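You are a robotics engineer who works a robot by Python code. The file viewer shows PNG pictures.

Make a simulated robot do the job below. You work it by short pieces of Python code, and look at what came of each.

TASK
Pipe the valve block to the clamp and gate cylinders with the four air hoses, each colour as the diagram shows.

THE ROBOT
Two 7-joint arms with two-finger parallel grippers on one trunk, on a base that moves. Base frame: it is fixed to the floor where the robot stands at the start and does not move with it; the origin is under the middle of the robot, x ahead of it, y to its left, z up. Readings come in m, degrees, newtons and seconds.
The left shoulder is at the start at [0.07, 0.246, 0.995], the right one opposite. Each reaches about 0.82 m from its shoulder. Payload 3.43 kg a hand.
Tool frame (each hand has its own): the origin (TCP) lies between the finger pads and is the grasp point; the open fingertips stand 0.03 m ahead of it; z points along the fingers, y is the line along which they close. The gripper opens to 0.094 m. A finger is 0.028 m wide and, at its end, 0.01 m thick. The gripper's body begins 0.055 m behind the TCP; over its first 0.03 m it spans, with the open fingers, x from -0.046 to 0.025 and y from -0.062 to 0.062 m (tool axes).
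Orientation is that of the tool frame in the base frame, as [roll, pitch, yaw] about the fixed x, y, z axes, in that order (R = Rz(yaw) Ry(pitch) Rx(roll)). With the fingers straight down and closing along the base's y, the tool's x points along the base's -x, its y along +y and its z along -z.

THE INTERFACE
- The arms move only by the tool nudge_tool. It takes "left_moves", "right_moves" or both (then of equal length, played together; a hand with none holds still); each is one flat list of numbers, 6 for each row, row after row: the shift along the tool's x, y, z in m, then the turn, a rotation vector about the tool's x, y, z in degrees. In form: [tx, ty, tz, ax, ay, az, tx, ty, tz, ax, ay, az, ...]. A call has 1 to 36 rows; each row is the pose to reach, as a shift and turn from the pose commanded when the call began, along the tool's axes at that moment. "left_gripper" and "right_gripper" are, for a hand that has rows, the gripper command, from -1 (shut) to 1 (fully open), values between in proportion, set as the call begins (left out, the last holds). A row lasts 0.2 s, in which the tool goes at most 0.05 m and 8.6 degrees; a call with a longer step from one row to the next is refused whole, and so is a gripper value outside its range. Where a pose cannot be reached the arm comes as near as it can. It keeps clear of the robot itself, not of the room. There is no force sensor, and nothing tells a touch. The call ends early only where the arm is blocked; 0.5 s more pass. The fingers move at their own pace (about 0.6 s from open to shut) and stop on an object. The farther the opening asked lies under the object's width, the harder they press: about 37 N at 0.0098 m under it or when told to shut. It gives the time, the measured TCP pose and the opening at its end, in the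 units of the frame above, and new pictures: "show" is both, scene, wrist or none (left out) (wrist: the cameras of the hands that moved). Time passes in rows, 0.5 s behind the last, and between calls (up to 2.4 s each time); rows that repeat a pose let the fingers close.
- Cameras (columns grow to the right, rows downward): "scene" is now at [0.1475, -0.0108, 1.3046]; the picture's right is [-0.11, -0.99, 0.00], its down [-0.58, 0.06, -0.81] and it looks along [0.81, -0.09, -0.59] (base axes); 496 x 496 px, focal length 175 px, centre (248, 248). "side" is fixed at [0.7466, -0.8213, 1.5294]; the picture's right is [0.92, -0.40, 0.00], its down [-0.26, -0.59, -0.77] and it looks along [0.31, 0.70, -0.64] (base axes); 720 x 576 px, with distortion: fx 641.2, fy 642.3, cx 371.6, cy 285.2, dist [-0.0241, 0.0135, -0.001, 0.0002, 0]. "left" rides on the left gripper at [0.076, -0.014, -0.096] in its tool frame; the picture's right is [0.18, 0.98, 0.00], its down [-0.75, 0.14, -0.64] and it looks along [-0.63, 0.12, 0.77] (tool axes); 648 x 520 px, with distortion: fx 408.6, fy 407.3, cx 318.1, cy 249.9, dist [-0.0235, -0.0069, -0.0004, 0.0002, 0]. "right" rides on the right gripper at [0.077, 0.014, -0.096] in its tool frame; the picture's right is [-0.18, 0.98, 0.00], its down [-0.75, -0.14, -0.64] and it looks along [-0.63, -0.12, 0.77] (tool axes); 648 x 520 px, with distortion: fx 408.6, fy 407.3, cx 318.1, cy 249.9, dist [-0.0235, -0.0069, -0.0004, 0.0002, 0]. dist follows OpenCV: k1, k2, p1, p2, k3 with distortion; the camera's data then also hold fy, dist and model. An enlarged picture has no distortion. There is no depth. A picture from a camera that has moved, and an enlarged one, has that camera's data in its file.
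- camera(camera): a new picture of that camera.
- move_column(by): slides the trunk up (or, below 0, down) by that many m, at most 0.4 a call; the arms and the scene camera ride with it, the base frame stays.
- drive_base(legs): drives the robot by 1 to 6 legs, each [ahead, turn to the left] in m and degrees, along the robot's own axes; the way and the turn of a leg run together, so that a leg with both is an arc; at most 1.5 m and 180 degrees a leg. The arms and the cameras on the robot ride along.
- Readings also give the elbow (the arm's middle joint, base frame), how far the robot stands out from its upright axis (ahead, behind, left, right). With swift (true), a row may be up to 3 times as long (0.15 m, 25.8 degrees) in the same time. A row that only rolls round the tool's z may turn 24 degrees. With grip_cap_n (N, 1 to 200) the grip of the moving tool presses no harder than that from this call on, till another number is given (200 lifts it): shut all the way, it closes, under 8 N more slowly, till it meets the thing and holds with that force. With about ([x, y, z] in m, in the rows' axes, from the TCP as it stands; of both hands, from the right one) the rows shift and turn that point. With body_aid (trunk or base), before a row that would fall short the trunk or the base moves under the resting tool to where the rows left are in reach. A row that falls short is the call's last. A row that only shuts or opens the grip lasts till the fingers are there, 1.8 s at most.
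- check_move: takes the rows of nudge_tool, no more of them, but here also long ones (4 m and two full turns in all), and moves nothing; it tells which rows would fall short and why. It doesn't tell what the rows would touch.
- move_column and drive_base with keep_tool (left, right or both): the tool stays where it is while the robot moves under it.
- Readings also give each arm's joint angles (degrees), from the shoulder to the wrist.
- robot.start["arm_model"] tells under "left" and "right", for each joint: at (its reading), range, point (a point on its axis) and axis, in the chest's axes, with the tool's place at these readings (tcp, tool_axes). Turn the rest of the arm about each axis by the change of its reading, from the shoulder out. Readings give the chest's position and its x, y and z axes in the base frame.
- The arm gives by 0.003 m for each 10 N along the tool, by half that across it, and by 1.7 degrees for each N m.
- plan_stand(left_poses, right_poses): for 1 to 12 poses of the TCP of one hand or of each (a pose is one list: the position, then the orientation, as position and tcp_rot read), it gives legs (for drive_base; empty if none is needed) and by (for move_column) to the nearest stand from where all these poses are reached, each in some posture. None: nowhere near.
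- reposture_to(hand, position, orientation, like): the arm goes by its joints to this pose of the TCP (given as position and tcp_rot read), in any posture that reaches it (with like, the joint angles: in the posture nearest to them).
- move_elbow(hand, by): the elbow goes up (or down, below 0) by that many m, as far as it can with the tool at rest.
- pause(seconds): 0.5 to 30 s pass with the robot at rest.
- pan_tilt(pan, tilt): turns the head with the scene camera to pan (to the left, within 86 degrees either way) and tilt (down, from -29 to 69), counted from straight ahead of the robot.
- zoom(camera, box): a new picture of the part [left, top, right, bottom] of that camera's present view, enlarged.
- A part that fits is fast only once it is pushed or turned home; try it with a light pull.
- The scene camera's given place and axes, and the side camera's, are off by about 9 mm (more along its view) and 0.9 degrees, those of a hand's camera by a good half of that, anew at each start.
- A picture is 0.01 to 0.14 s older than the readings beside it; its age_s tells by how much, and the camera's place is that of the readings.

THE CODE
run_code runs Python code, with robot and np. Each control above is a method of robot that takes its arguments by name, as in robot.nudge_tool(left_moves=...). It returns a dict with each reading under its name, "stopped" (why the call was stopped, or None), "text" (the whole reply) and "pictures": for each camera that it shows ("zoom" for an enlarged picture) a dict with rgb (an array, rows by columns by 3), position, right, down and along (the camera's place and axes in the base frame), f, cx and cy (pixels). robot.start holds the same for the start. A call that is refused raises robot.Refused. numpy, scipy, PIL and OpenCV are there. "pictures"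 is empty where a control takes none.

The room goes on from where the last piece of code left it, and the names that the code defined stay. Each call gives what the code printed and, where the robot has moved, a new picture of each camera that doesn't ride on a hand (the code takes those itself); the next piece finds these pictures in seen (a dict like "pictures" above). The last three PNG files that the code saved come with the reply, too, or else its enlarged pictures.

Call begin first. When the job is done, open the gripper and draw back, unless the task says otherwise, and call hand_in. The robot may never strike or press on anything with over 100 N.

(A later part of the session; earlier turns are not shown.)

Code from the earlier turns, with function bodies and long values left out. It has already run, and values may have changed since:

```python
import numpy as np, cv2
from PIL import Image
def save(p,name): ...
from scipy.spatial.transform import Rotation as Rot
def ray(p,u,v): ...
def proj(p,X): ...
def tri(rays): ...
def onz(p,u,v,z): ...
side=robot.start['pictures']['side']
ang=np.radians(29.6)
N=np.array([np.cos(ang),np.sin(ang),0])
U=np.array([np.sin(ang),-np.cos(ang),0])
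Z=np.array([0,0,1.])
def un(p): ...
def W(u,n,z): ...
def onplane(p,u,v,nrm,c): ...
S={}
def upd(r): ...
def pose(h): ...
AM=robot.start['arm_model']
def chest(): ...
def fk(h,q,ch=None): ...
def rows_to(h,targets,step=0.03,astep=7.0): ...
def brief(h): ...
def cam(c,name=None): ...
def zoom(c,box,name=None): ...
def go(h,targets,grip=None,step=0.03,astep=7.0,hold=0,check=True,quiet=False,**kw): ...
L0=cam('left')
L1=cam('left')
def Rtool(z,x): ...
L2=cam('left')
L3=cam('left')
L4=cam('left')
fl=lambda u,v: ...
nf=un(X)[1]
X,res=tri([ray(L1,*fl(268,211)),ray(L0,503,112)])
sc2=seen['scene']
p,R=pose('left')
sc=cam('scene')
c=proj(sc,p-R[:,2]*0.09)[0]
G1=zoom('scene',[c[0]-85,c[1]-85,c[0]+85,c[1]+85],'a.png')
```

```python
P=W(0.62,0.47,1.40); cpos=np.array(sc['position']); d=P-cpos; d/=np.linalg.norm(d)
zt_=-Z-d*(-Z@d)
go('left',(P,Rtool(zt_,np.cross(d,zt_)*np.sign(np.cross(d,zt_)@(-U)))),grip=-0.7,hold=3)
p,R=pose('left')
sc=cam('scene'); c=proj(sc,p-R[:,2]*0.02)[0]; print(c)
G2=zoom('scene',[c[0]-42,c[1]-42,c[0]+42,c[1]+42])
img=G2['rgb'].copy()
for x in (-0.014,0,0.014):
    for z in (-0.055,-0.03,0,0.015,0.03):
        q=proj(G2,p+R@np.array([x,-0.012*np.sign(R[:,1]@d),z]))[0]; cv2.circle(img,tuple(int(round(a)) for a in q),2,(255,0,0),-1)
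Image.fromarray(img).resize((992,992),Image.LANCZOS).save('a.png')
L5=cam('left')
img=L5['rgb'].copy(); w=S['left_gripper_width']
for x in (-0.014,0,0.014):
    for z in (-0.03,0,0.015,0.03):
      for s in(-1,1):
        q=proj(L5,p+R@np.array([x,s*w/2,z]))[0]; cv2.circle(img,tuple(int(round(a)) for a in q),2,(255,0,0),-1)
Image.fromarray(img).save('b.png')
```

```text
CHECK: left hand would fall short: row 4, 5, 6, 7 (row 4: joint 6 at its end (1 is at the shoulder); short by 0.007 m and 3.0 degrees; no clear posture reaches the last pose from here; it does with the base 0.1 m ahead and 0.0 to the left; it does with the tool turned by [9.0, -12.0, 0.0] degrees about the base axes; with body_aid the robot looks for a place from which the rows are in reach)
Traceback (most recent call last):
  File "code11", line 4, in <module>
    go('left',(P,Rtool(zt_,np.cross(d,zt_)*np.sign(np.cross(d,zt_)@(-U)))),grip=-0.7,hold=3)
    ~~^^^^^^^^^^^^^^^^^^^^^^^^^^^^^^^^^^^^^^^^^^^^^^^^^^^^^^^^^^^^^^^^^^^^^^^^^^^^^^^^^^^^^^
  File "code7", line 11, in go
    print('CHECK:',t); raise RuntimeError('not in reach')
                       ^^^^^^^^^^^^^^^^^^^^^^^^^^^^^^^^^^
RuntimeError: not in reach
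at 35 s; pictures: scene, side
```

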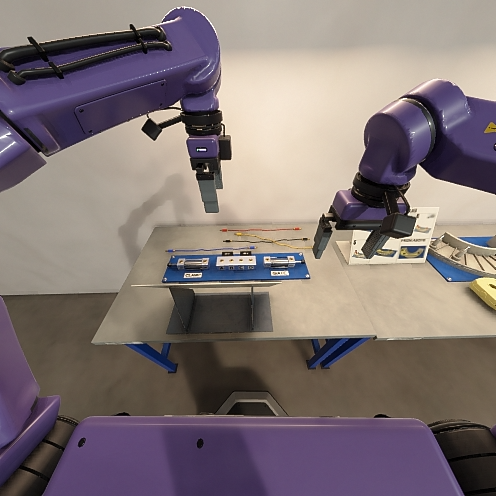

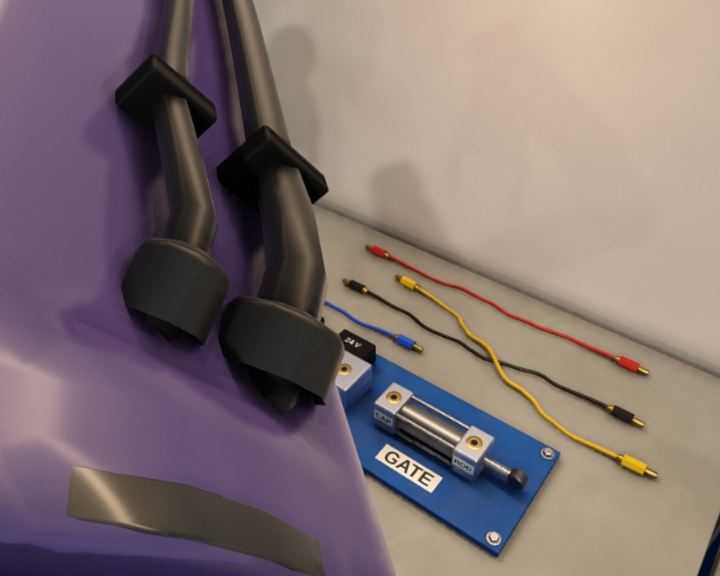

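```python
p,R=pose('left')
sg=-np.sign(R[:,1]@N)
def totool(X): return R.T@(X-p)
for nme,a,y in [('tip',(260,469),0.057),('tip',(300,469),0.057),('tipup',(255,440),0.057),('tipup',(297,438),0.057),('f',(251,436),0.062),('f',(295,435),0.062),('f',(238,377),0.062),('f',(287,376),0.062),('far tip',(311,401),-0.047),('rail',(215,312),0.05),('rail',(297,312),0.05),('box',(338,316),0.02),('box',(335,250),0.02),('cam',(73,226),0.014),('cam',(112,260),0.014),('cam',(134,228),0.014),('cam',(95,192),0.014),('ring',(187,185),0),('ring',(310,185),0),('wrist',(306,60),0)]:
    print(nme,totool(onplane(G1,*a,R[:,1],R[:,1]@p+sg*y)))
L5=cam('left')
img=L5['rgb'].copy(); w=S['left_gripper_width']
for x in (-0.014,0,0.014):
    for z in (-0.03,0,0.015,0.03):
      for s in(-1,1):
        q=proj(L5,p+R@np.array([x,s*w/2,z]))[0]; cv2.circle(img,tuple(int(round(a)) for a in q),2,(255,0,0),-1)
Image.fromarray(img).resize((1296,1040),Image.LANCZOS).save('b.png')
```

```text
tip [ 0.005  -0.057   0.0283]
tip [-0.0223 -0.057   0.0288]
tipup [ 0.0044 -0.057   0.006 ]
tipup [-0.0232 -0.057   0.005 ]
f [ 0.0051 -0.062   0.0002]
f [-0.023  -0.062  -0.0001]
f [ 0.0056 -0.062  -0.0384]
f [-0.0231 -0.062  -0.0386]
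far tip [-0.0218  0.047   0.0309]
rail [ 0.014  -0.05   -0.0703]
rail [-0.0316 -0.05   -0.0698]
box [-0.0527 -0.02   -0.0576]
box [-0.0533 -0.02   -0.093 ]
cam [ 0.0923 -0.014  -0.1044]
cam [ 0.077  -0.014  -0.0876]
cam [ 0.0589 -0.014  -0.1032]
cam [ 0.074  -0.014  -0.1197]
ring [ 0.0281  0.     -0.1205]
ring [-0.0403  0.     -0.1202]
wrist [-0.0435  0.     -0.1696]
at 35 s; pictures: b.png
```

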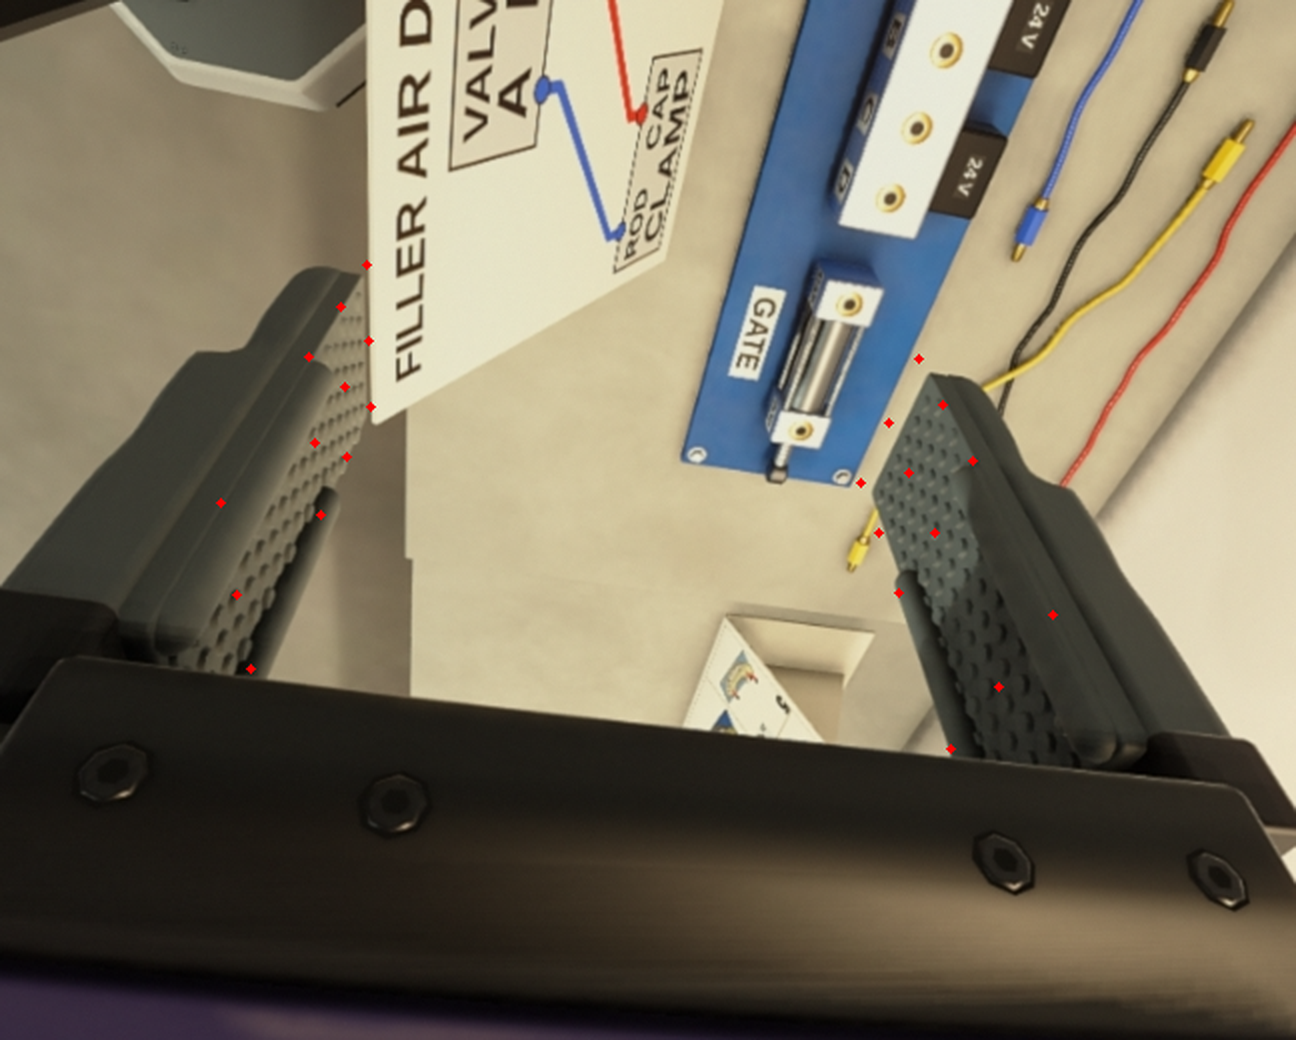

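```python
from scipy.optimize import least_squares
def ik(h,P,R,q0,ch=None,wq=0.002,elb=None):
    rg=np.array(AM[h]['range']); lo=rg[:,0]+4; hi=rg[:,1]-4
    q=np.clip(np.array(q0,float),lo,hi)
    for it in range(80):
        p,Rr,pts,axs=fk(h,q,ch)
        e=np.r_[P-p,0.2*Rot.from_matrix(R@Rr.T).as_rotvec()]
        J=np.vstack([np.cross(axs,p-pts).T,0.2*axs.T])
        if np.linalg.norm(e)<2e-4: break
        free=np.ones(7,bool)
        for k in range(3):
            Jf=J*free
            dq=Jf.T@np.linalg.solve(Jf@Jf.T+1e-4*np.eye(6),e)
            bad=((q<=lo+1e-6)&(dq<0))|((q>=hi-1e-6)&(dq>0))
            if not bad.any(): break
            free&=~bad
        dq=np.degrees(dq); m=np.abs(dq).max()
        if m>20: dq*=20/m
        q=np.clip(q+dq,lo,hi)
    return q,np.linalg.norm(e)
LA=np.array([0.552,0.867]); LB=np.array([0.404,1.126]); LU=(0.345,0.775)
def dlect(X):
    X=np.atleast_2d(X); u=X@U; nz=np.stack([X@N,X[:,2]],1)
    d=LB-LA; t=np.clip((nz-LA)@d/(d@d),0,1); e=np.linalg.norm(nz-(LA+t[:,None]*d),axis=1)
    du=np.maximum(0,np.maximum(LU[0]-u,u-LU[1]))
    return np.hypot(e,du)
def armballs(h,q,ch=None):
    p,R,pts,_=fk(h,q,ch); B=[]
    for a,b,r0,r1 in[(pts[1],pts[3],0.065,0.065),(pts[3],pts[5],0.065,0.055),(pts[5],p-0.07*R[:,2],0.05,0.045)]:
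        for s in np.linspace(0,1,10): B.append(np.r_[a+(b-a)*s,r0+(r1-r0)*s])
    for t,r in[((0.078,0.014*(1 if h=='right' else -1),-0.104),0.022),((0,0.04,-0.08),0.033),((0,-0.04,-0.08),0.033),((0,0,0.015),0.022)]:
        B.append(np.r_[p+R@np.array(t),r])
    return np.array(B)
def clear(h,q,ch=None):
    B=armballs(h,q,ch); return (dlect(B[:,:3])-B[:,3]).min()
def stand(u,n,dh,z):
    a=ang+np.radians(dh); return W(u,n,z),Rot.from_euler('z',a).as_matrix()
rng=np.random.default_rng(0)
def iks(h,P,R,ch=None,n=12,qref=None):
    out=[]
    base=np.array([125,30,70,70,0,-120,0.]) 
    for k in range(n):
        q0=base+rng.normal(size=7)*np.array([25,15,30,20,70,20,100])
        if k%2: q0[5]*=-1
        q,e=ik(h,P,R,q0,ch)
        if e<1e-3: out.append((clear(h,q,ch),q))
    out.sort(key=lambda t:-t[0]); return out
PHI=np.radians(40)
def plugR(a,lean,phi=PHI):
    # a: plug axis (to tip); lean: unit vector normal to a, toward the side on which the hand/camera is
    a=np.array(a,float); lean=np.array(lean,float); lean=lean-a*(lean@a); lean/=np.linalg.norm(lean)
    return Rtool(a*np.cos(phi)-lean*np.sin(phi),a*np.sin(phi)+lean*np.cos(phi))
GOFF=np.array([-0.0094,0,0.0261])
import time;t0=time.time()
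ports0=dict(R1=0.353,K1=0.472,A=0.556,B=0.602,C=0.650,D=0.697,K2=0.78,R2=0.899)
for st in [(0.62,0.24,0,1.22)]:
    ch=stand(*st); print(st)
    for h in('left','right'):
        for k,u in ports0.items():
            R=plugR(-Z,N); o=iks(h,W(u,0.697,0.91)-R@GOFF,R,ch,8)
            print(h,k,len(o),(round(o[0][0],3),o[0][1].round()) if o else None)
        for k,u,n,a in[('blueL',0.25,0.817,-U),('blueR',0.71,0.829,U),('yelR',1.065,0.8225,U),('blackR',1.02,0.891,U),('blackL',0.568,0.887,-U)]:
            R=plugR(a,Z); o=iks(h,W(u,n,0.837)-R@GOFF,R,ch,8)
            print(h,k,len(o),(round(o[0][0],3),o[0][1].round()) if o else None)
print(time.time()-t0)
```

```text
(0.62, 0.24, 0, 1.22)
left R1 6 (np.float64(0.034), array([ 96.,  31.,  50.,  67.,  89., 118., -16.]))
left K1 7 (np.float64(0.048), array([ 109.,   -7.,    7.,   63.,   34., -102., -139.]))
left A 7 (np.float64(0.033), array([  97.,    0.,   41.,   54.,    9., -111., -113.]))
left B 6 (np.float64(0.026), array([  92.,   -6.,   45.,   45.,   10., -116., -107.]))
left C 4 (np.float64(0.018), array([  88.,  -17.,   38.,   29.,   22., -123., -104.]))
left D 0 None
left K2 0 None
left R2 0 None
left blueL 7 (np.float64(0.033), array([ 98.,   7.,  17.,  64.,  76.,  82., 118.]))
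left blueR 6 (np.float64(0.022), array([  92.,  -19.,    0.,   46., -127.,   60., -136.]))
left yelR 0 None
left blackR 0 None
left blackL 0 None
right R1 0 None
right K1 0 None
right A 0 None
right B 4 (np.float64(0.036), array([ 87., -12.,  50.,  34., 106., 122.,  -5.]))
right C 4 (np.float64(0.056), array([  98.,   -9.,   31.,   48.,   22., -111., -115.]))
right D 7 (np.float64(0.068), array([  94.,    6.,   49.,   56.,    1., -113., -108.]))
right K2 8 (np.float64(0.082), array([  94.,   20.,   54.,   64.,   -8., -116., -109.]))
right R2 7 (np.float64(0.092), array([ 94.,  34.,  54.,  66.,  84., 121., -18.]))
right blueL 0 None
right blueR 0 None
right yelR 6 (np.float64(0.086), array([ 90.,  27.,  39.,  62., -79., -92., -16.]))
right blackR 7 (np.float64(0.039), array([ 73.,  -2., -14.,  11., -14., -86., -44.]))
right blackL 0 None
13.42094111442566
at 35 s; pictures: none, as the robot has not moved
```

```python
def base():
    x,y,hd=S['robot x, y, heading']; b=un([x,y,0]); print('base u,n',b[:2],'dh',round(hd-29.6,1),'chest',un(S['chest position']),'travel',S['trunk travel left (down, up)'],S['stopped'])
go('left',(W(0.47,0.42,1.30),Rtool(W(0,0.0,-1),-U)))
r=upd(robot.drive_base(legs=[[0,25],[0.115,0],[0,-23.7]])); base()
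brief('left');brief('right')
```

```text
left un [0.4712 0.4199 1.2988] z [ 0.002  0.003 -1.   ] x [-1.    -0.002 -0.002] w 0.0941 q [156.7, 45.5, 53.6, 104.9, -5.2, -119.1, -1.1] elb [0.241 0.186 1.428] stopped None
base u,n [0.6219 0.1094] dh 1.2 chest [0.6225 0.1055 1.2335] travel [-0.814, 0.026] None
left un [0.4071 0.5164 1.2995] z [ 0.002 -0.002 -1.   ] x [-0.999 -0.042 -0.002] w 0.0941 q [156.8, 45.2, 53.3, 104.6, -4.7, -119.4, -1.2] elb [0.183 0.273 1.428] stopped None
right un [0.8075 0.4868 1.2953] z [-0.     0.002 -1.   ] x [ 0.017 -1.    -0.002] w 0.0942 q [161.6, 46.0, 52.7, 111.6, 99.2, 116.5, -167.5] elb [1.061 0.271 1.434] stopped None
at 42 s; pictures: scene, side
```

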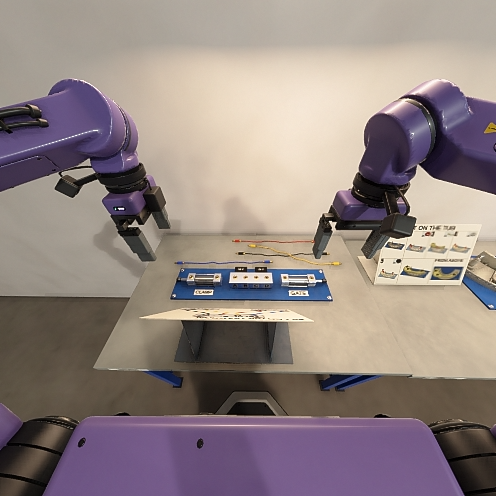

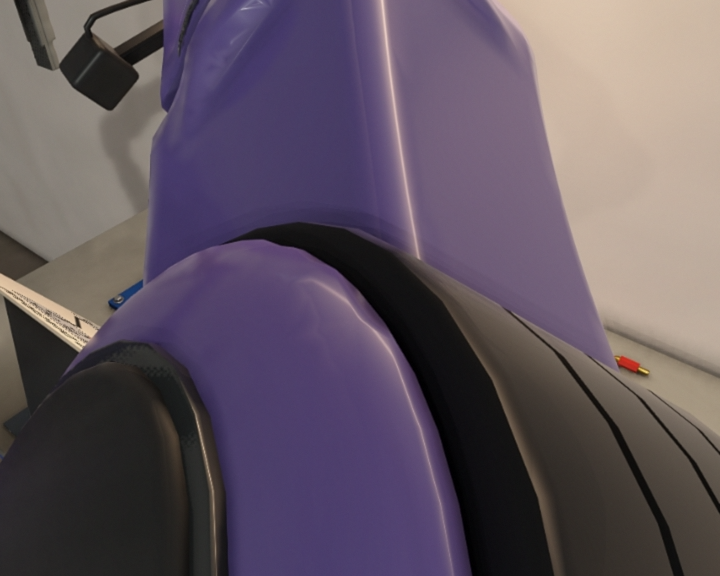

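```python
r=upd(robot.drive_base(legs=[[0.125,-1.0]])); base()
r=upd(robot.pan_tilt(pan=0,tilt=58))
sc=cam('scene'); c=proj(sc,W(0.62,0.8,0.84))[0]; print(c)
Z1=zoom('scene',[c[0]-115,c[1]-115,c[0]+115,c[1]+115],'a.png')
```

```text
base u,n [0.6233 0.2306] dh -0.4 chest [0.6219 0.2299 1.2342] travel [-0.814, 0.026] None
[247.3473 243.677 ]
at 44 s; pictures: scene, side, a.png
```

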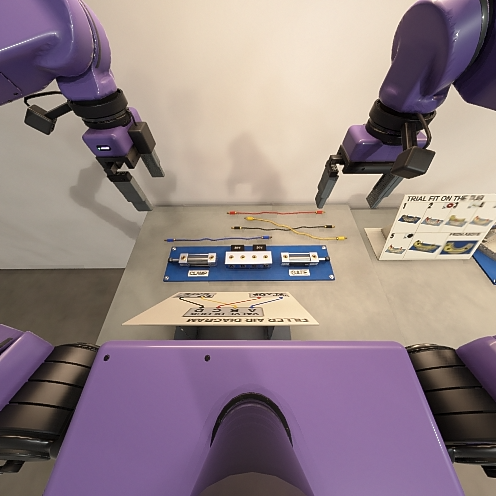

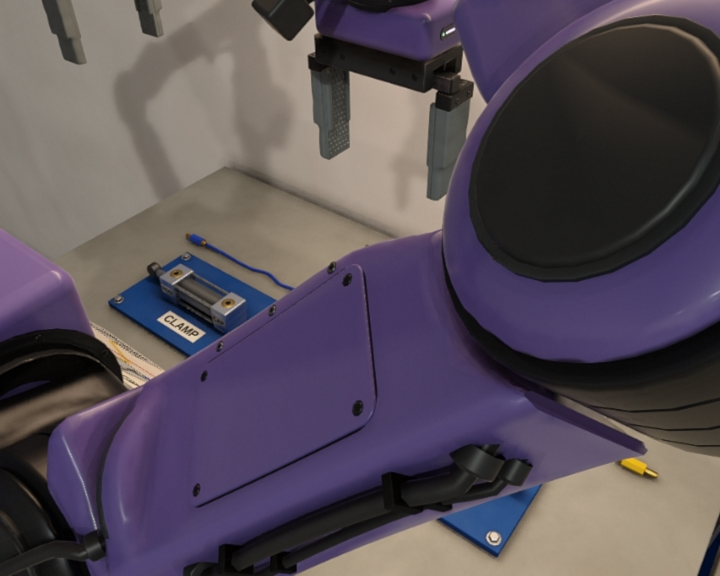

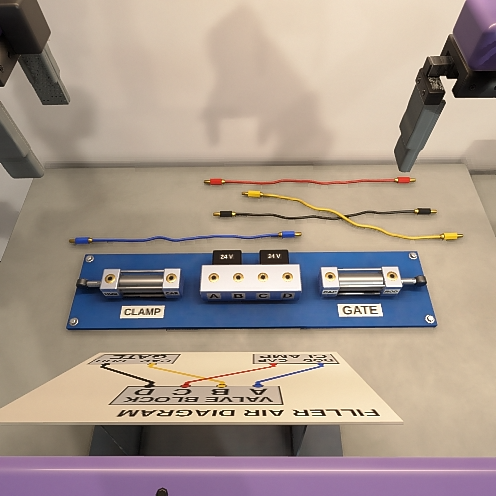

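```python
def predict(h,targets,step=0.03,astep=7.0):
    p0,R0=pose(h); rows=rows_to(h,targets,step,astep); q=np.array(S[h+'_joint angles'],float); cl=[];es=[]
    for r_ in rows:
        P=p0+R0@r_[:3]; R=R0@Rot.from_rotvec(np.radians(r_[3:])).as_matrix()
        q,e=ik(h,P,R,q); cl.append(clear(h,q)); es.append(e)
    return min(cl),max(es),q
def sgo(h,P,R,minclear=0.015,**kw):
    c,e,q=predict(h,[(P,R)])
    if c<minclear: raise RuntimeError('predicted clearance %.3f'%c)
    r=go(h,(P,R),**kw)
    c2=clear(h,S[h+'_joint angles'])
    if not kw.get('quiet') or c2<minclear: print('   clearance pred %.3f now %.3f'%(c,c2))
    if r['stopped']: raise RuntimeError(r['stopped'])
    return r
def snap(h,name=None):
    r=upd(robot.camera(camera=h)); p=r['pictures'][h]; p['tcp']=pose(h); p['hand']=h
    if name: save(p,name)
    return p
print(robot.camera(camera='left').keys())
CL=[]
R=Rtool(-Z,-U); sgo('left',W(0.42,0.70,1.15),R); sgo('left',W(0.44,0.70,1.0),R); CL.append(snap('left','a.png'))
R=Rtool(-Z,N-U); sgo('left',W(0.47,0.73,1.0),R); CL.append(snap('left','b.png'))
R=Rtool(W(0,-0.3,-1),N); sgo('left',W(0.56,0.76,0.99),R); CL.append(snap('left','c.png'))
```

```text
dict_keys(['stopped', 'text', 'taken', 'pictures'])
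left un [0.4189 0.7022 1.1486] z [ 0.005 -0.    -1.   ] x [-1.     0.005 -0.005] w 0.0941 q [136.8, 46.3, 52.2, 108.6, -31.8, -96.4, -11.7] elb [0.186 0.466 1.38 ] stopped None
   clearance pred 0.084 now 0.083
left un [0.4419 0.7004 0.9998] z [-0.007 -0.002 -1.   ] x [-1.    -0.007  0.007] w 0.0941 q [119.5, 41.4, 48.5, 110.6, -54.2, -75.6, -10.6] elb [0.2   0.514 1.336] stopped None
   clearance pred 0.076 now 0.075
left un [0.4687 0.7277 1.0008] z [-0.002  0.002 -1.   ] x [-0.707  0.707  0.003] w 0.0941 q [110.9, 38.1, 58.3, 103.1, -54.2, -81.7, -53.5] elb [0.221 0.537 1.304] stopped None
   clearance pred 0.067 now 0.066
left un [0.5617 0.7602 0.9898] z [ 0.006 -0.286 -0.958] x [ 0.008  0.958 -0.286] w 0.0941 q [94.4, 16.2, 71.9, 69.8, -34.1, -103.9, -98.3] elb [0.321 0.59  1.25 ] stopped None
   clearance pred 0.048 now 0.051
at 52 s; pictures: scene, side, a.png, b.png, c.png
```

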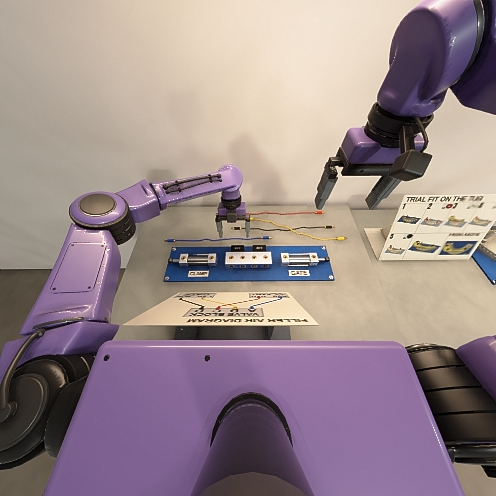

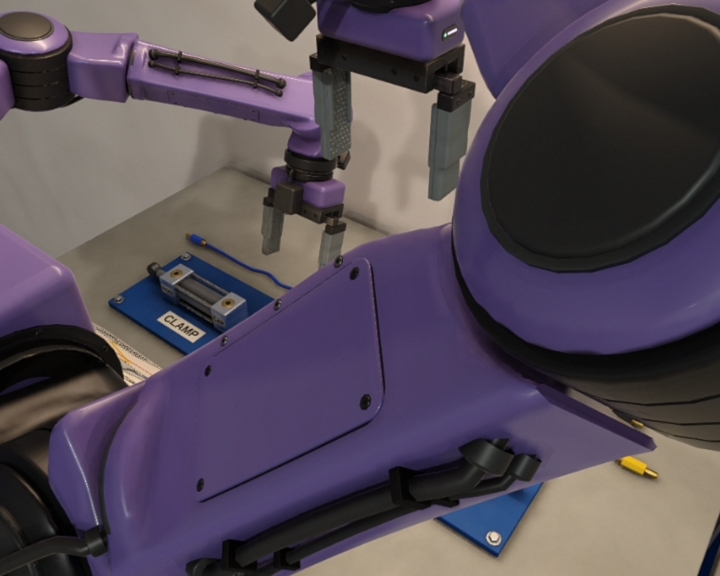

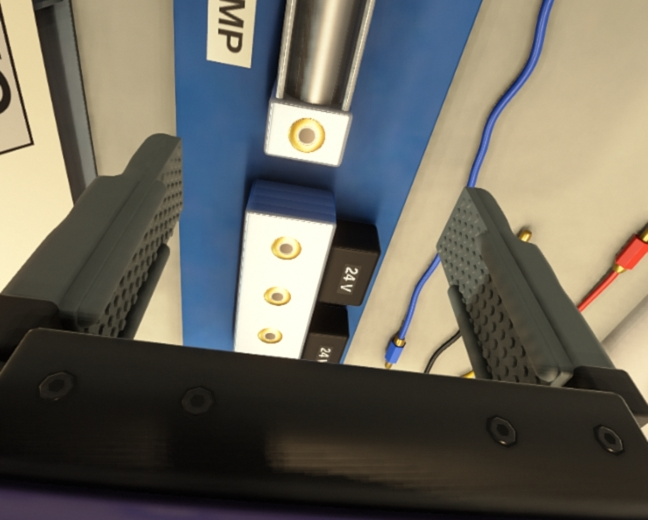

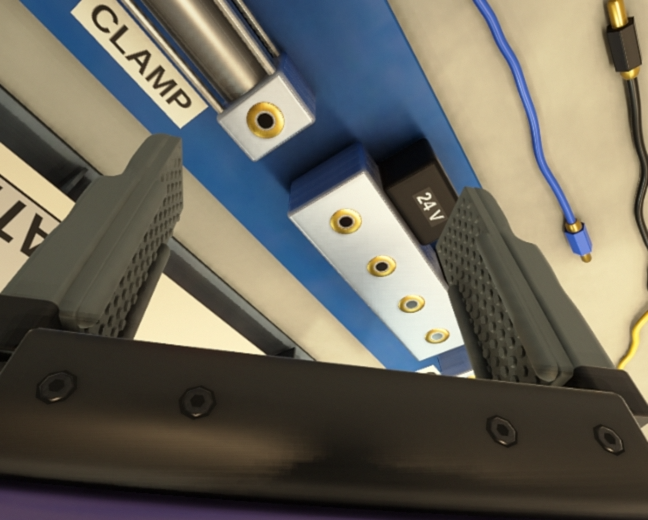

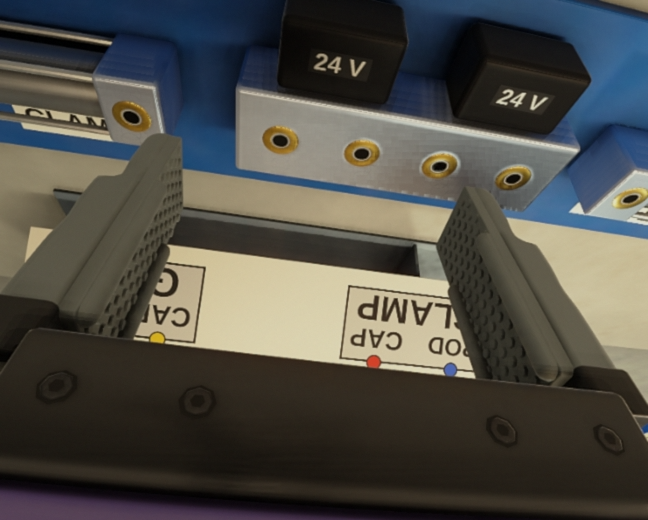

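```python
R=plugR(-Z,N); sgo('left',W(0.52,0.72,0.96),R); CL.append(snap('left','a.png'))
R=Rtool(W(0,-0.45,-1),N); sgo('left',W(0.41,0.73,0.97),R); CL.append(snap('left'))
R=Rtool(W(0.5,0,-1),-U); sgo('left',W(0.33,0.70,0.98),R); CL.append(snap('left','b.png'))
R=Rtool(W(-0.6,0,-1),-U); sgo('left',W(0.42,0.70,0.97),R); CL.append(snap('left'))
R=Rtool(W(0,0.2,-1),-U-N); sgo('left',W(0.42,0.64,1.02),R); CL.append(snap('left','c.png'))
R=Rtool(W(0,0.2,-1),-N); sgo('left',W(0.52,0.63,1.08),R); CL.append(snap('left'))
Image.fromarray(np.vstack([np.hstack([c['rgb'] for c in CL[3:6]]),np.hstack([c['rgb'] for c in CL[6:9]])])).save('a.png')
import os; os.remove('b.png'); os.remove('c.png')
```

```text
left un [0.52   0.7213 0.9603] z [ 0.003 -0.643 -0.766] x [-0.005  0.766 -0.643] w 0.0941 q [88.9, 14.5, 66.3, 58.6, -8.6, -124.2, -96.8] elb [0.329 0.59  1.222] stopped None
   clearance pred 0.040 now 0.041
left un [0.4085 0.7302 0.9707] z [-0.003 -0.413 -0.911] x [ 0.006  0.911 -0.413] w 0.0941 q [93.5, 38.4, 70.0, 81.1, -32.0, -111.9, -104.4] elb [0.219 0.547 1.238] stopped None
   clearance pred 0.044 now 0.049
left un [0.3284 0.6982 0.9798] z [ 0.446  0.006 -0.895] x [-0.895 -0.002 -0.446] w 0.0941 q [104.4, 74.5, 60.4, 106.5, -45.1, -72.5, -48.2] elb [0.102 0.408 1.241] stopped None
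   clearance pred 0.050 now 0.073
left un [0.4226 0.7    0.9701] z [-0.515  0.003 -0.857] x [-0.857  0.001  0.515] w 0.0941 q [112.0, 24.5, 47.8, 103.5, -55.4, -101.2, 12.3] elb [0.274 0.565 1.319] stopped None
   clearance pred 0.068 now 0.070
left un [0.4194 0.6417 1.0206] z [ 0.001  0.19  -0.982] x [-0.71  -0.691 -0.134] w 0.0941 q [127.3, 57.9, 46.5, 133.0, -72.1, -77.5, 47.3] elb [0.141 0.453 1.322] stopped None
   clearance pred 0.072 now 0.079
left un [0.521  0.6282 1.0797] z [-0.001  0.194 -0.981] x [-0.003 -0.981 -0.194] w 0.0941 q [135.2, 35.3, 54.0, 129.1, -55.8, -73.6, 102.0] elb [0.228 0.493 1.397] stopped None
   clearance pred 0.080 now 0.083
at 64 s; pictures: scene, side, a.png
```

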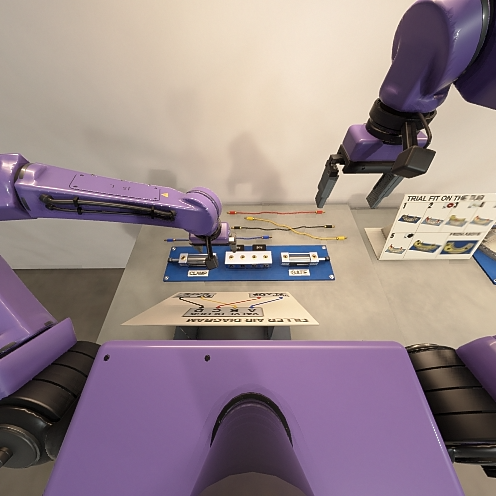

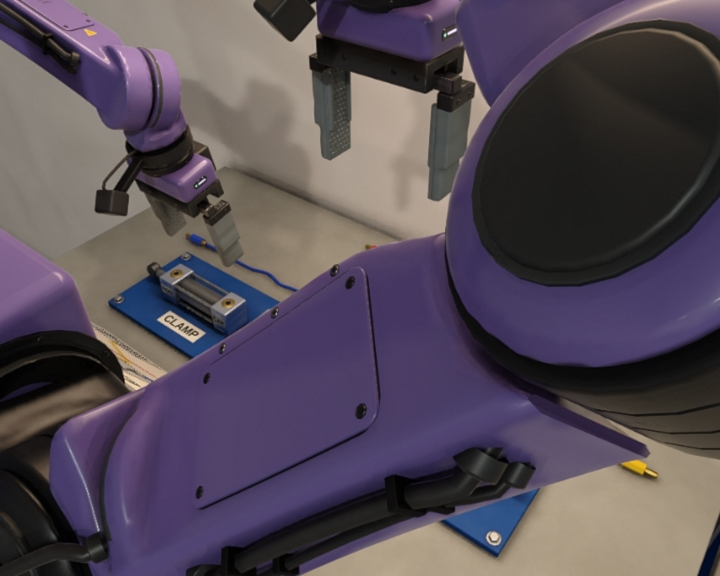

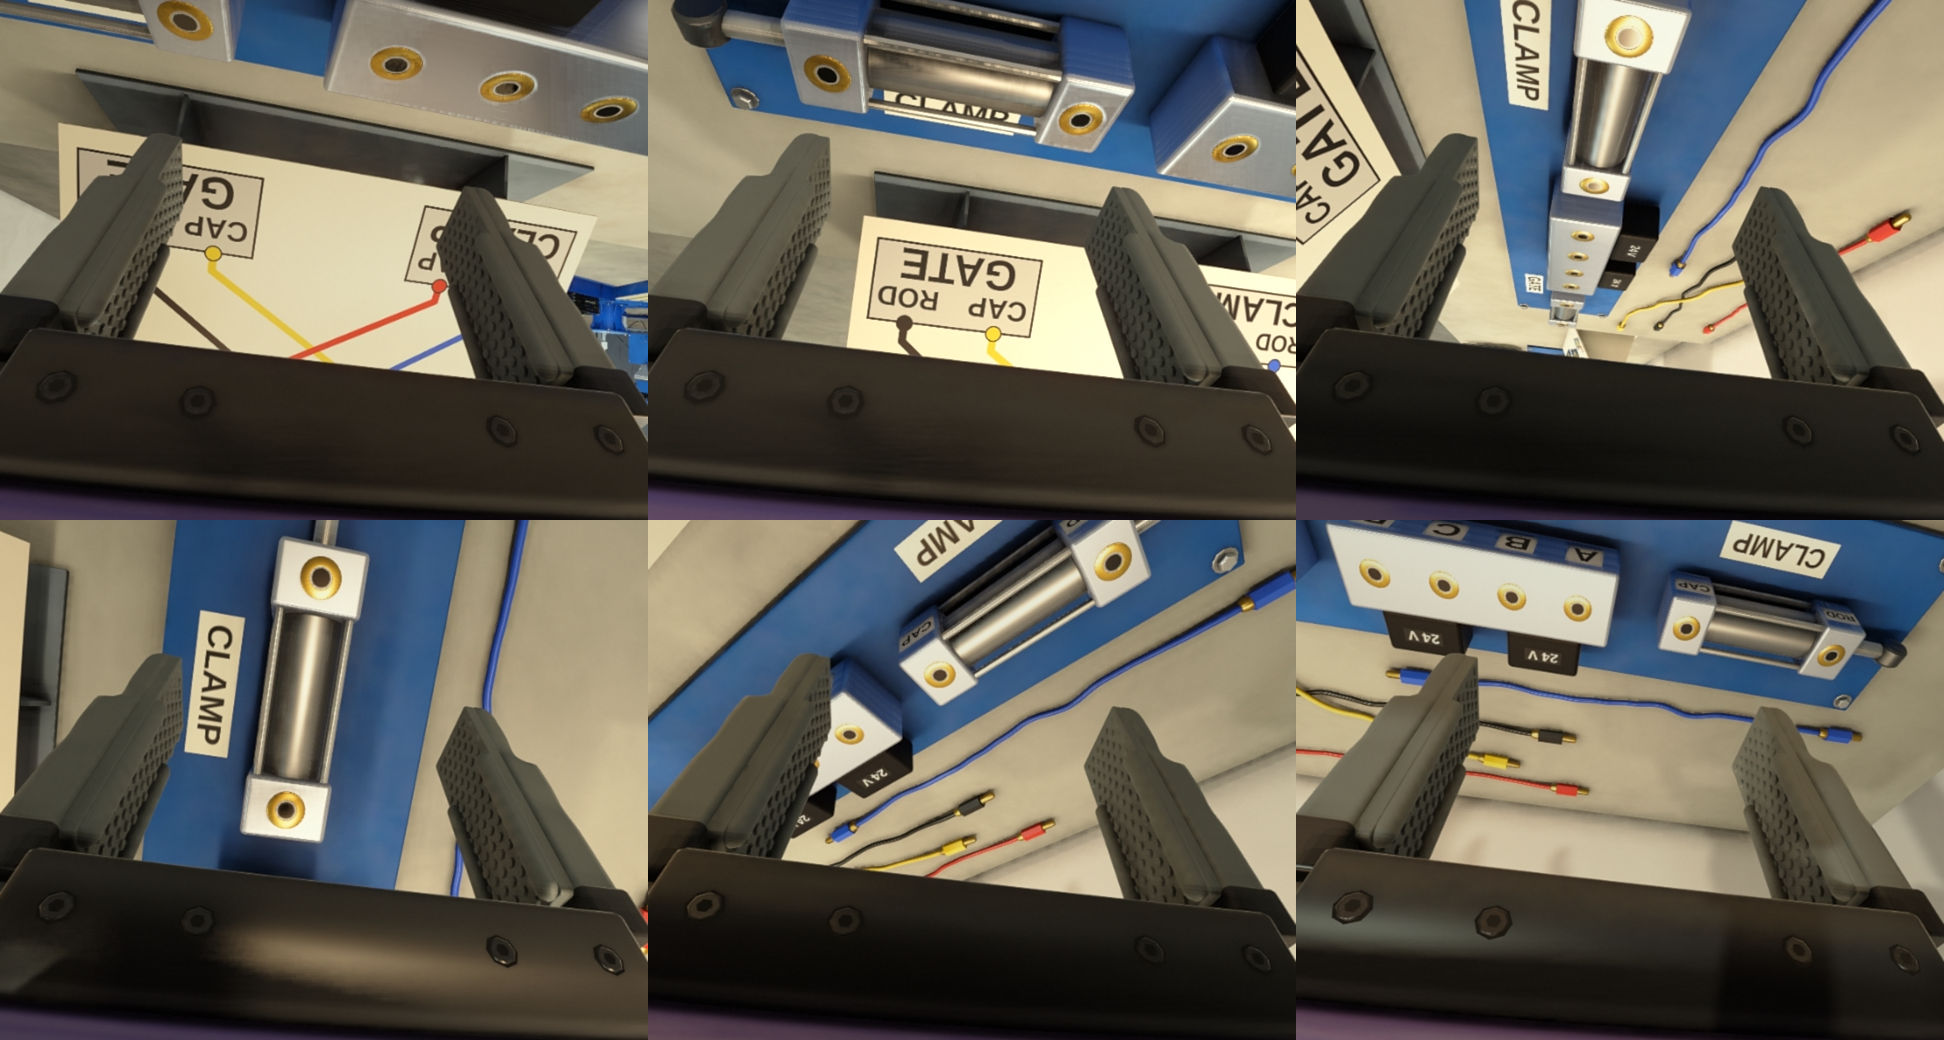

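```python
from scipy.optimize import minimize
from scipy.ndimage import map_coordinates, gaussian_filter
def ortho(p,C,half,res,e1=None,e2=None):
    e1=U if e1 is None else e1; e2=-N if e2 is None else e2
    hx,hy=(half,half) if np.isscalar(half) else half
    xs=np.arange(-hx,hx+1e-9,res); ys=np.arange(-hy,hy+1e-9,res); X,Y=np.meshgrid(xs,ys)
    P=C+X[...,None]*e1+Y[...,None]*e2
    q=proj(p,P.reshape(-1,3)).reshape(X.shape+(2,)).astype(np.float32)
    return cv2.remap(np.ascontiguousarray(p['rgb']),q[...,0],q[...,1],cv2.INTER_CUBIC)
def refine_port(p,uv,z=0.884,rmax=0.0062):
    C=onz(p,*uv,z); res=0.0002; half=0.014
    im=ortho(p,C,half,res).astype(float); n=im.shape[0]//2
    rr=np.arange(0.002,rmax,0.0002)/res; th=np.linspace(0,2*np.pi,64,endpoint=False)
    def cost(c):
        xs=n+c[0]+rr[:,None]*np.cos(th); ys=n+c[1]+rr[:,None]*np.sin(th)
        v=np.stack([map_coordinates(im[...,k],[ys,xs],order=1) for k in range(3)],-1)
        return v.var(axis=1).sum()/(v.mean(axis=1).var(axis=0).sum()+1)
    best=min(((cost((a,b)),a,b) for a in range(-9,10,3) for b in range(-9,10,3)))
    o=minimize(cost,best[1:],method='Nelder-Mead',options=dict(xatol=0.05,fatol=1e-3,initial_simplex=np.array(best[1:])+np.array([[0,0],[2,0],[0,2]])))
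    Cc=C+o.x[0]*res*U-o.x[1]*res*N
    pat=ortho(p,Cc,half,res).copy(); cv2.circle(pat,(n,n),int(0.004/res),(255,0,0),1); cv2.circle(pat,(n,n),int(0.009/res),(255,0,0),1)
    return proj(p,Cc)[0],pat
obsL={0:dict(K1=(307,135),A=(286,247),B=(277,296),C=(270,336)),
1:dict(K1=(265,121),A=(345,221),B=(381,266),C=(412,304),D=(437,336)),
2:dict(K1=(131,116),A=(280,140),B=(362,153),C=(440,166),D=(513,178),K2=(630,199)),
3:dict(K1=(186,21),A=(397,65),B=(507,88),C=(609,111)),
4:dict(R1=(827-648,75),K1=(1081-648,120),A=(1234-648,149)),
5:dict(R1=(1629-1296,37),K1=(1594-1296,185),A=(1583-1296,236)),
6:dict(R1=(321,577-520),K1=(286,809-520)),
7:dict(R1=(1112-648,562-520),K1=(939-648,675-520),A=(849-648,734-520)),
8:dict(D=(1375-1296,574-520),C=(1444-1296,585-520),B=(1511-1296,597-520),A=(1577-1296,609-520),K1=(1686-1296,629-520),R1=(1831-1296,656-520))}
OL=[];pats=[]
for i,d in obsL.items():
    for k,uv in d.items():
        q,pat=refine_port(CL[i],uv); OL.append((i,k,q)); pats.append(pat)
def sheet(pats,nc=9):
    pats=list(pats)+[np.zeros_like(pats[0])]*(-len(pats)%nc)
    return np.vstack([np.hstack(pats[i:i+nc]) for i in range(0,len(pats),nc)])
Image.fromarray(sheet(pats)).save('a.png')
def corr(p,x):
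    # x: camera correction, shift (m) and turn (rad) in the camera's own axes
    Rc=np.stack([p['right'],p['down'],p['along']],1); u_,_,vt=np.linalg.svd(Rc); Rc=u_@vt
    q=dict(p); q['position']=np.array(p['position'])+Rc@x[:3]; R2=Rc@Rot.from_rotvec(x[3:6]).as_matrix()
    q['right'],q['down'],q['along']=R2.T; return q
def bundle(sets,names,P0,sp=0.0006,sr=0.002,spx=0.4):
    # sets: list of (pictures, obs)
    nc=len(sets); nv=sum(len(s[0]) for s in sets)
    def unpack(x): return x[:6*nc].reshape(nc,6),x[6*nc:6*nc+3*len(names)].reshape(-1,3),x[6*nc+3*len(names):].reshape(-1,6)
    def f(x):
        cx,P,dv=unpack(x); r=[];o=0
        for c,(pics,obs) in enumerate(sets):
            cams=[corr(corr(p,cx[c]),dv[o+i]) for i,p in enumerate(pics)]; o+=len(pics)
            for i,k,q in obs: r+=list((proj(cams[i],P[names.index(k)])[0]-q)/spx)
        r+=list((dv/np.array([sp]*3+[sr]*3)).ravel()); r+=list((cx/np.array([0.005]*3+[0.01]*3)).ravel())
        r+=list(((P-P0)/0.03).ravel())
        return np.array(r)
    x0=np.r_[np.zeros(6*nc),np.ravel(P0),np.zeros(6*nv)]
    o=least_squares(f,x0,x_scale=0.001,loss='soft_l1'); cx,P,dv=unpack(o.x)
    cov=np.linalg.inv(o.jac.T@o.jac); sd=np.sqrt(np.diag(cov))
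    no=sum(len(s[1]) for s in sets)
    print('px rms',np.sqrt(np.mean((o.fun[:2*no]*spx)**2)),'dv rms',dv.std(0)); print('cam',cx,'sd',sd[:6*nc])
    for k,p_ in zip(names,P): print(k,un(p_))
    return cx,P,dv
names=['R1','K1','A','B','C','D','K2']
cx,P,dv=bundle([(CL,OL)],names,np.array([W(ports0[k],0.697,0.884) for k in names]))
```

```text
px rms 0.10078690993940137 dv rms [0.0005 0.0004 0.0002 0.0008 0.0012 0.0005]
cam [[-0.0005 -0.0016  0.0035  0.004   0.0017 -0.0048]] sd [0.0008 0.001  0.0011 0.0028 0.0036 0.0027]
R1 [0.3408 0.6967 0.8763]
K1 [0.4608 0.6976 0.8762]
A [0.5438 0.6983 0.8762]
B [0.5918 0.6987 0.8761]
C [0.6397 0.699  0.8761]
D [0.6878 0.6994 0.876 ]
K2 [0.7731 0.6983 0.8741]
at 64 s; pictures: a.png
```

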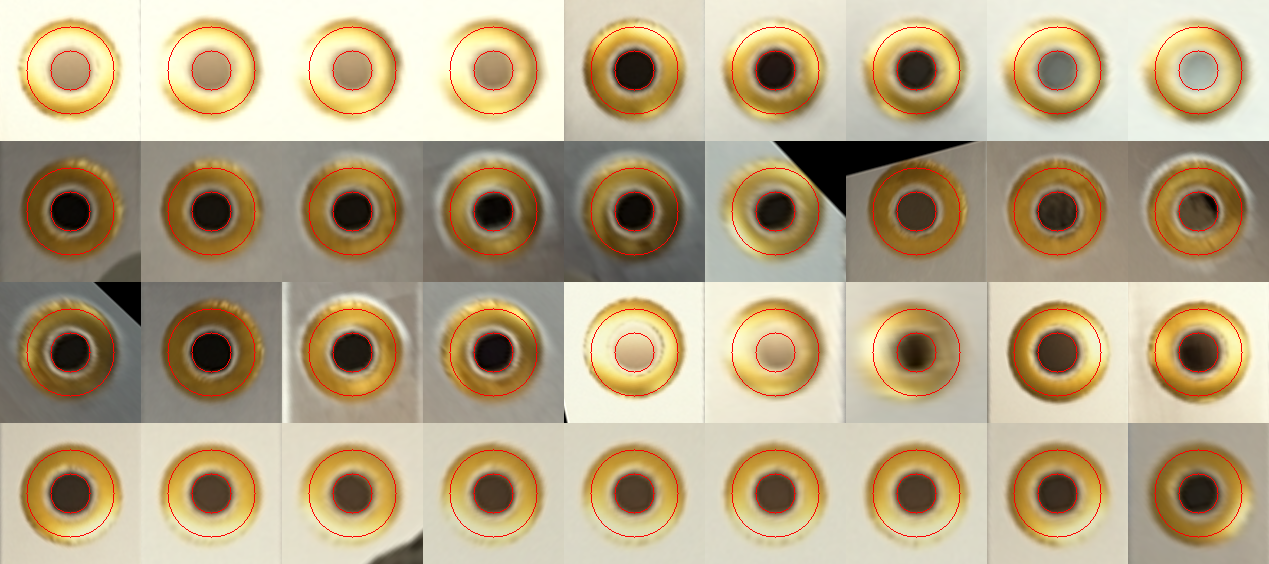

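```python
CX={'left':cx[0].copy()}
PORT={k:p_.copy() for k,p_ in zip(names,P)}
def snapc(h,name=None):
    p=snap(h,name); return corr(p,CX[h])
R=Rtool(W(0,0.0,-1),-U); sgo('left',W(0.36,0.72,1.05),R)
R=plugR(-U,Z); sgo('left',W(0.26,0.81,0.93),R); B1=snapc('left','a.png')
sgo('left',W(0.29,0.77,0.92),R); B2=snapc('left','b.png')
```

```text
left un [0.3586 0.7203 1.0483] z [ 0.002  0.002 -1.   ] x [-1.     0.003 -0.002] w 0.0941 q [116.3, 57.9, 59.9, 107.9, -50.8, -94.4, -16.3] elb [0.141 0.469 1.295] stopped None
   clearance pred 0.074 now 0.074
left un [0.2599 0.809  0.9324] z [-0.765 -0.007 -0.644] x [-0.644 -0.004  0.765] w 0.0941 q [97.9, 25.8, 43.4, 72.6, -70.3, -106.7, -6.0] elb [0.266 0.574 1.25 ] stopped None
   clearance pred 0.048 now 0.048
left un [0.2891 0.7698 0.9193] z [-0.769  0.006 -0.639] x [-0.639 -0.001  0.769] w 0.0941 q [98.9, 25.8, 42.1, 82.7, -69.4, -108.9, 4.3] elb [0.27  0.575 1.254] stopped None
   clearance pred 0.050 now 0.052
at 70 s; pictures: scene, side, a.png, b.png
```

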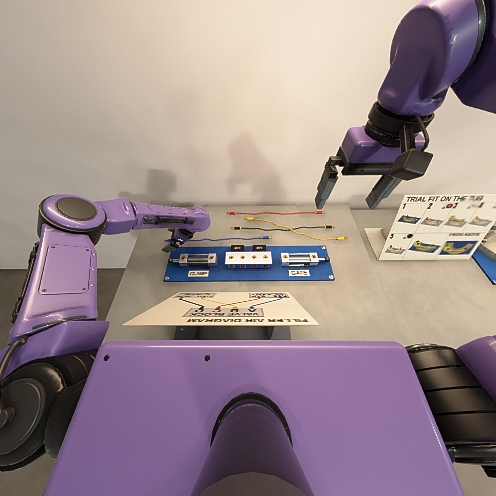

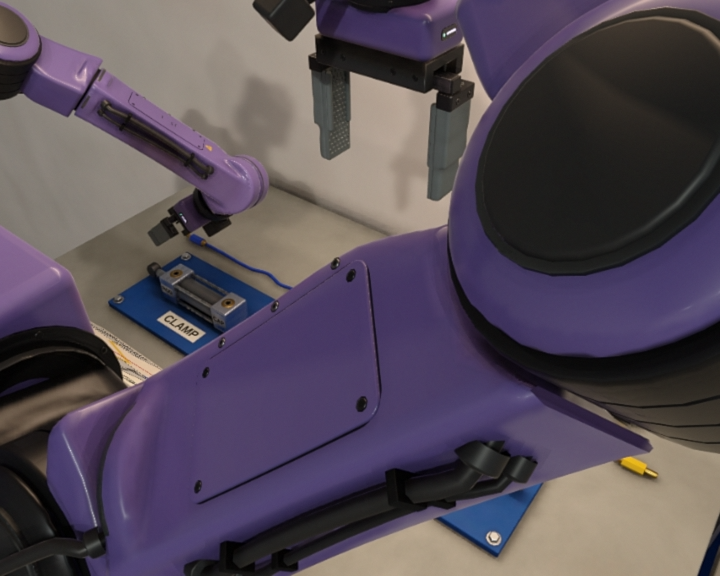

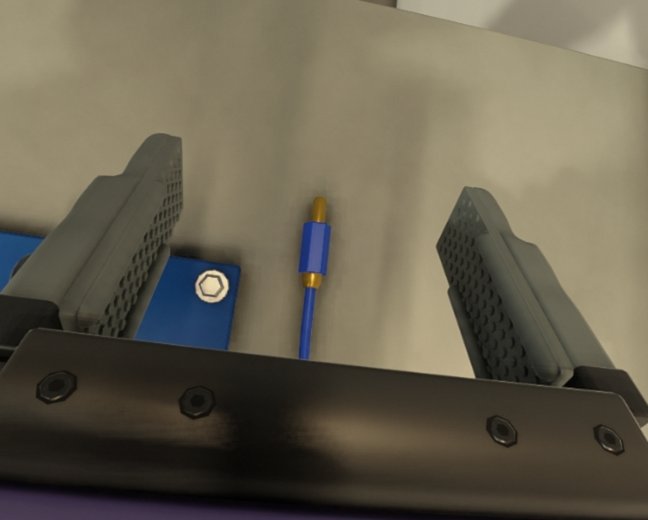

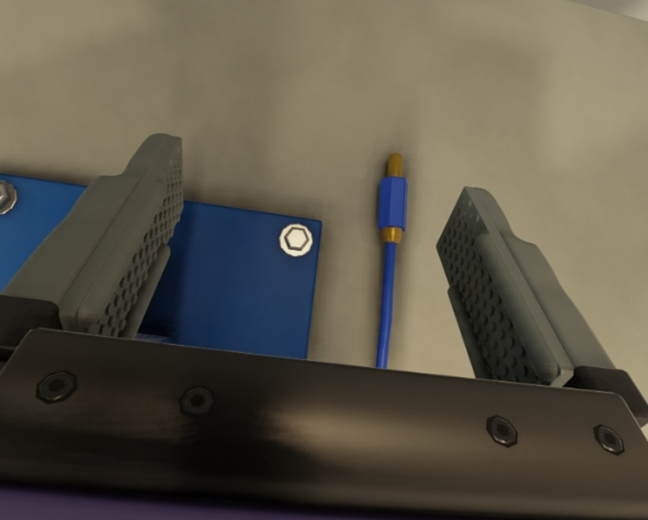

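```python
CLc=[corr(c,CX['left']) for c in CL]
X,res=tri([ray(B1,319.5,197),ray(B2,395.5,153.5),ray(CLc[8],1861-1296,737-520)]); print('tip',un(X),res)
X,res=tri([ray(B1,311.5,287),ray(B2,391,242),ray(CLc[7],1239-648,607-520),ray(CLc[8],1815-1296,732-520)]); print('ferrule end',un(X),res)
X,res=tri([ray(B1,211.5,286),ray(B2,295.5,239),ray(CLc[7],1224-648,561-520),ray(CLc[8],1842-1296,702-520)]); print('screw',un(X),res)
X,res=tri([ray(B1,240,266),ray(B2,322,221),ray(CLc[7],1243-648,573-520),ray(CLc[8],1848-1296,712-520)]); print('plate corner',un(X),res)
def grid(p,C,half,res=0.0001,e1=None,e2=None,tick=0.005):
    im=ortho(p,C,half,res,e1,e2).copy(); h,w=im.shape[:2]; cx_,cy_=w//2,h//2; ov=im.copy()
    k=int(round(tick/res))
    for x in range(cx_%k,w,k): cv2.line(ov,(x,0),(x,h),(255,0,0) if x==cx_ else (255,255,255),1)
    for y in range(cy_%k,h,k): cv2.line(ov,(0,y),(w,y),(255,0,0) if y==cy_ else (255,255,255),1)
    return cv2.addWeighted(ov,0.45,im,0.55,0)
zb=zoom('left',[330,130,460,260]); zb=corr(zb,CX['left'])
C=W(0.24,0.815,0.828)
Image.fromarray(np.vstack([grid(B1,C,(0.045,0.015)),grid(B2,C,(0.045,0.015)),grid(zb,C,(0.045,0.015))])).save('a.png')
```

```text
tip [0.2086 0.818  0.8263] [0.0005 0.0004 0.0003]
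ferrule end [0.2609 0.8216 0.8234] [0.0005 0.0017 0.0012 0.0025]
screw [0.2688 0.768  0.8339] [0.0004 0.001  0.0021 0.0016]
plate corner [0.2578 0.7801 0.8368] [0.0014 0.0007 0.0037 0.0027]
at 70 s; pictures: a.png
```

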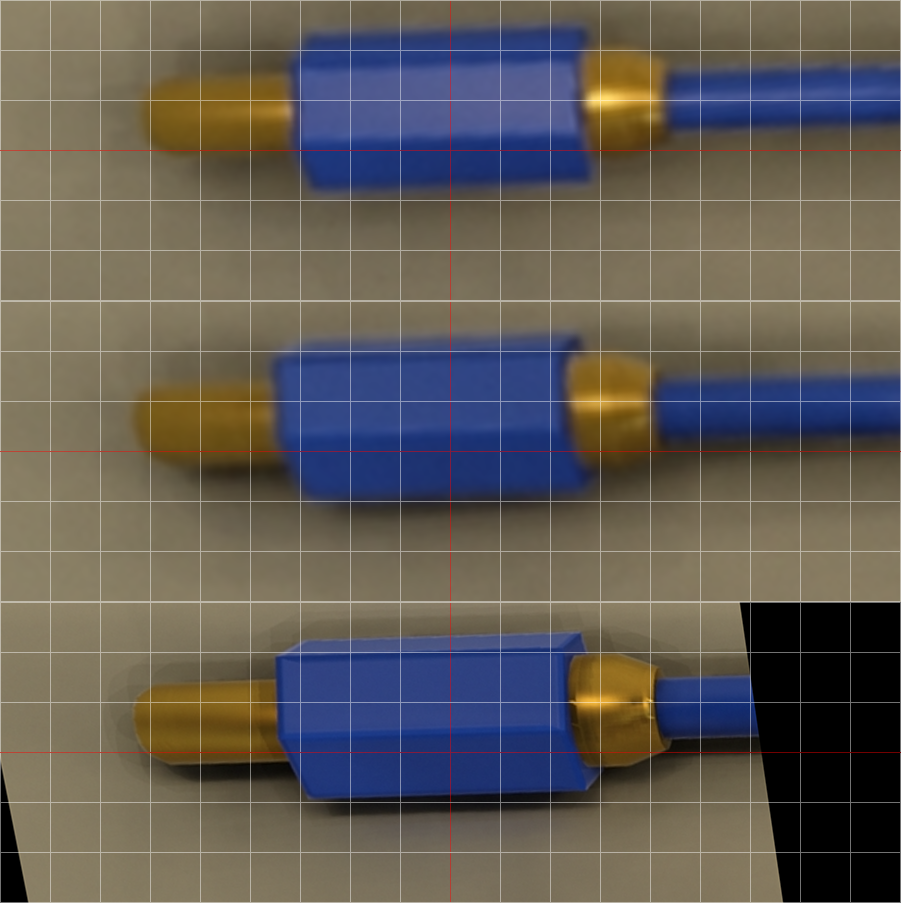

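```python
CMD={h:pose(h) for h in('left','right')}
def resync(h=None):
    for k in([h] if h else['left','right']): CMD[k]=pose(k)
def rows_to(h,targets,step=0.03,astep=7.0):
    p0,R0=CMD[h]; rows=[]; pc,Rc=p0,R0
    for p1,R1 in targets:
        rv=Rot.from_matrix(Rc.T@R1).as_rotvec()
        n=int(max(1,np.ceil(np.linalg.norm(p1-pc)/step),np.ceil(np.degrees(np.linalg.norm(rv))/astep)))
        for i in range(1,n+1):
            s=i/n; p=pc+(p1-pc)*s; R=Rc@Rot.from_rotvec(rv*s).as_matrix()
            rows.append(np.r_[R0.T@(p-p0),np.degrees(Rot.from_matrix(R0.T@R).as_rotvec())])
        pc,Rc=p1,R1
    return np.array(rows)
def go(h,targets,grip=None,step=0.03,astep=7.0,hold=1,check=True,quiet=False,gain=0.35,**kw):
    if isinstance(targets,tuple): targets=[targets]
    rows=rows_to(h,targets,step,astep)
    if hold: rows=np.vstack([rows]+[rows[-1:]]*hold)
    assert len(rows)<=36,len(rows)
    args={h+'_moves':rows.ravel().tolist()}
    if check:
        t=robot.check_move(**args)['text']
        if 'every row is in reach' not in t:
            print('CHECK:',t); raise RuntimeError('not in reach')
    if grip is not None: args[h+'_gripper']=grip
    r=upd(robot.nudge_tool(**args,**kw))
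    pt,Rt=targets[-1]; pm,Rm=pose(h); e=pm-pt; er=Rot.from_matrix(Rm@Rt.T).as_rotvec()
    if r['stopped']: CMD[h]=(pm,Rm); print(r['text'])
    else:
        if gain and np.linalg.norm(e)>0.005: gain=1
        CMD[h]=(pt+gain*e,Rot.from_rotvec(gain*er).as_matrix()@Rt)
    S['err']=un(e)*1000
    if not quiet:
        print(h,'un',un(pm),'err mm',(un(e)*1000).round(1),'deg',np.degrees(un(er)).round(1),'w',S[h+'_gripper_width'],'q',np.round(S[h+'_joint angles']).astype(int),'elb',un(S[h+'_elbow']).round(2),'cl %.3f'%clear(h,S[h+'_joint angles']),'chz %.3f'%S['chest position'][2])
    return r
def sgo(h,P,R,minclear=0.015,**kw):
    c,e,q=predict(h,[(P,R)])
    if c<minclear: raise RuntimeError('predicted clearance %.3f'%c)
    r=go(h,(P,R),**kw)
    c2=clear(h,S[h+'_joint angles'])
    if c2<minclear: print('   LOW clearance pred %.3f now %.3f'%(c,c2))
    if r['stopped']: raise RuntimeError(r['stopped'])
    return r
CLb=[corr(corr(c,CX['left']),d) for c,d in zip(CL,dv)]
ims=[]
for i in(0,1,7,8):
    ims.append(np.hstack([grid(CLb[i],W(0.70,0.83,0.827),(0.04,0.015),0.0002),grid(CLb[i],W(0.555,0.89,0.827),(0.04,0.015),0.0002),grid(CLb[i],W(0.525,0.99,0.827),(0.04,0.015),0.0002)]))
    print(i,un(CLb[i]['position']))
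Image.fromarray(np.vstack(ims)).save('a.png')
```

```text
0 [0.3664 0.6866 1.0928]
1 [0.4048 0.7713 1.0937]
7 [0.3764 0.5616 1.0996]
8 [0.5361 0.5371 1.1562]
at 70 s; pictures: a.png
```

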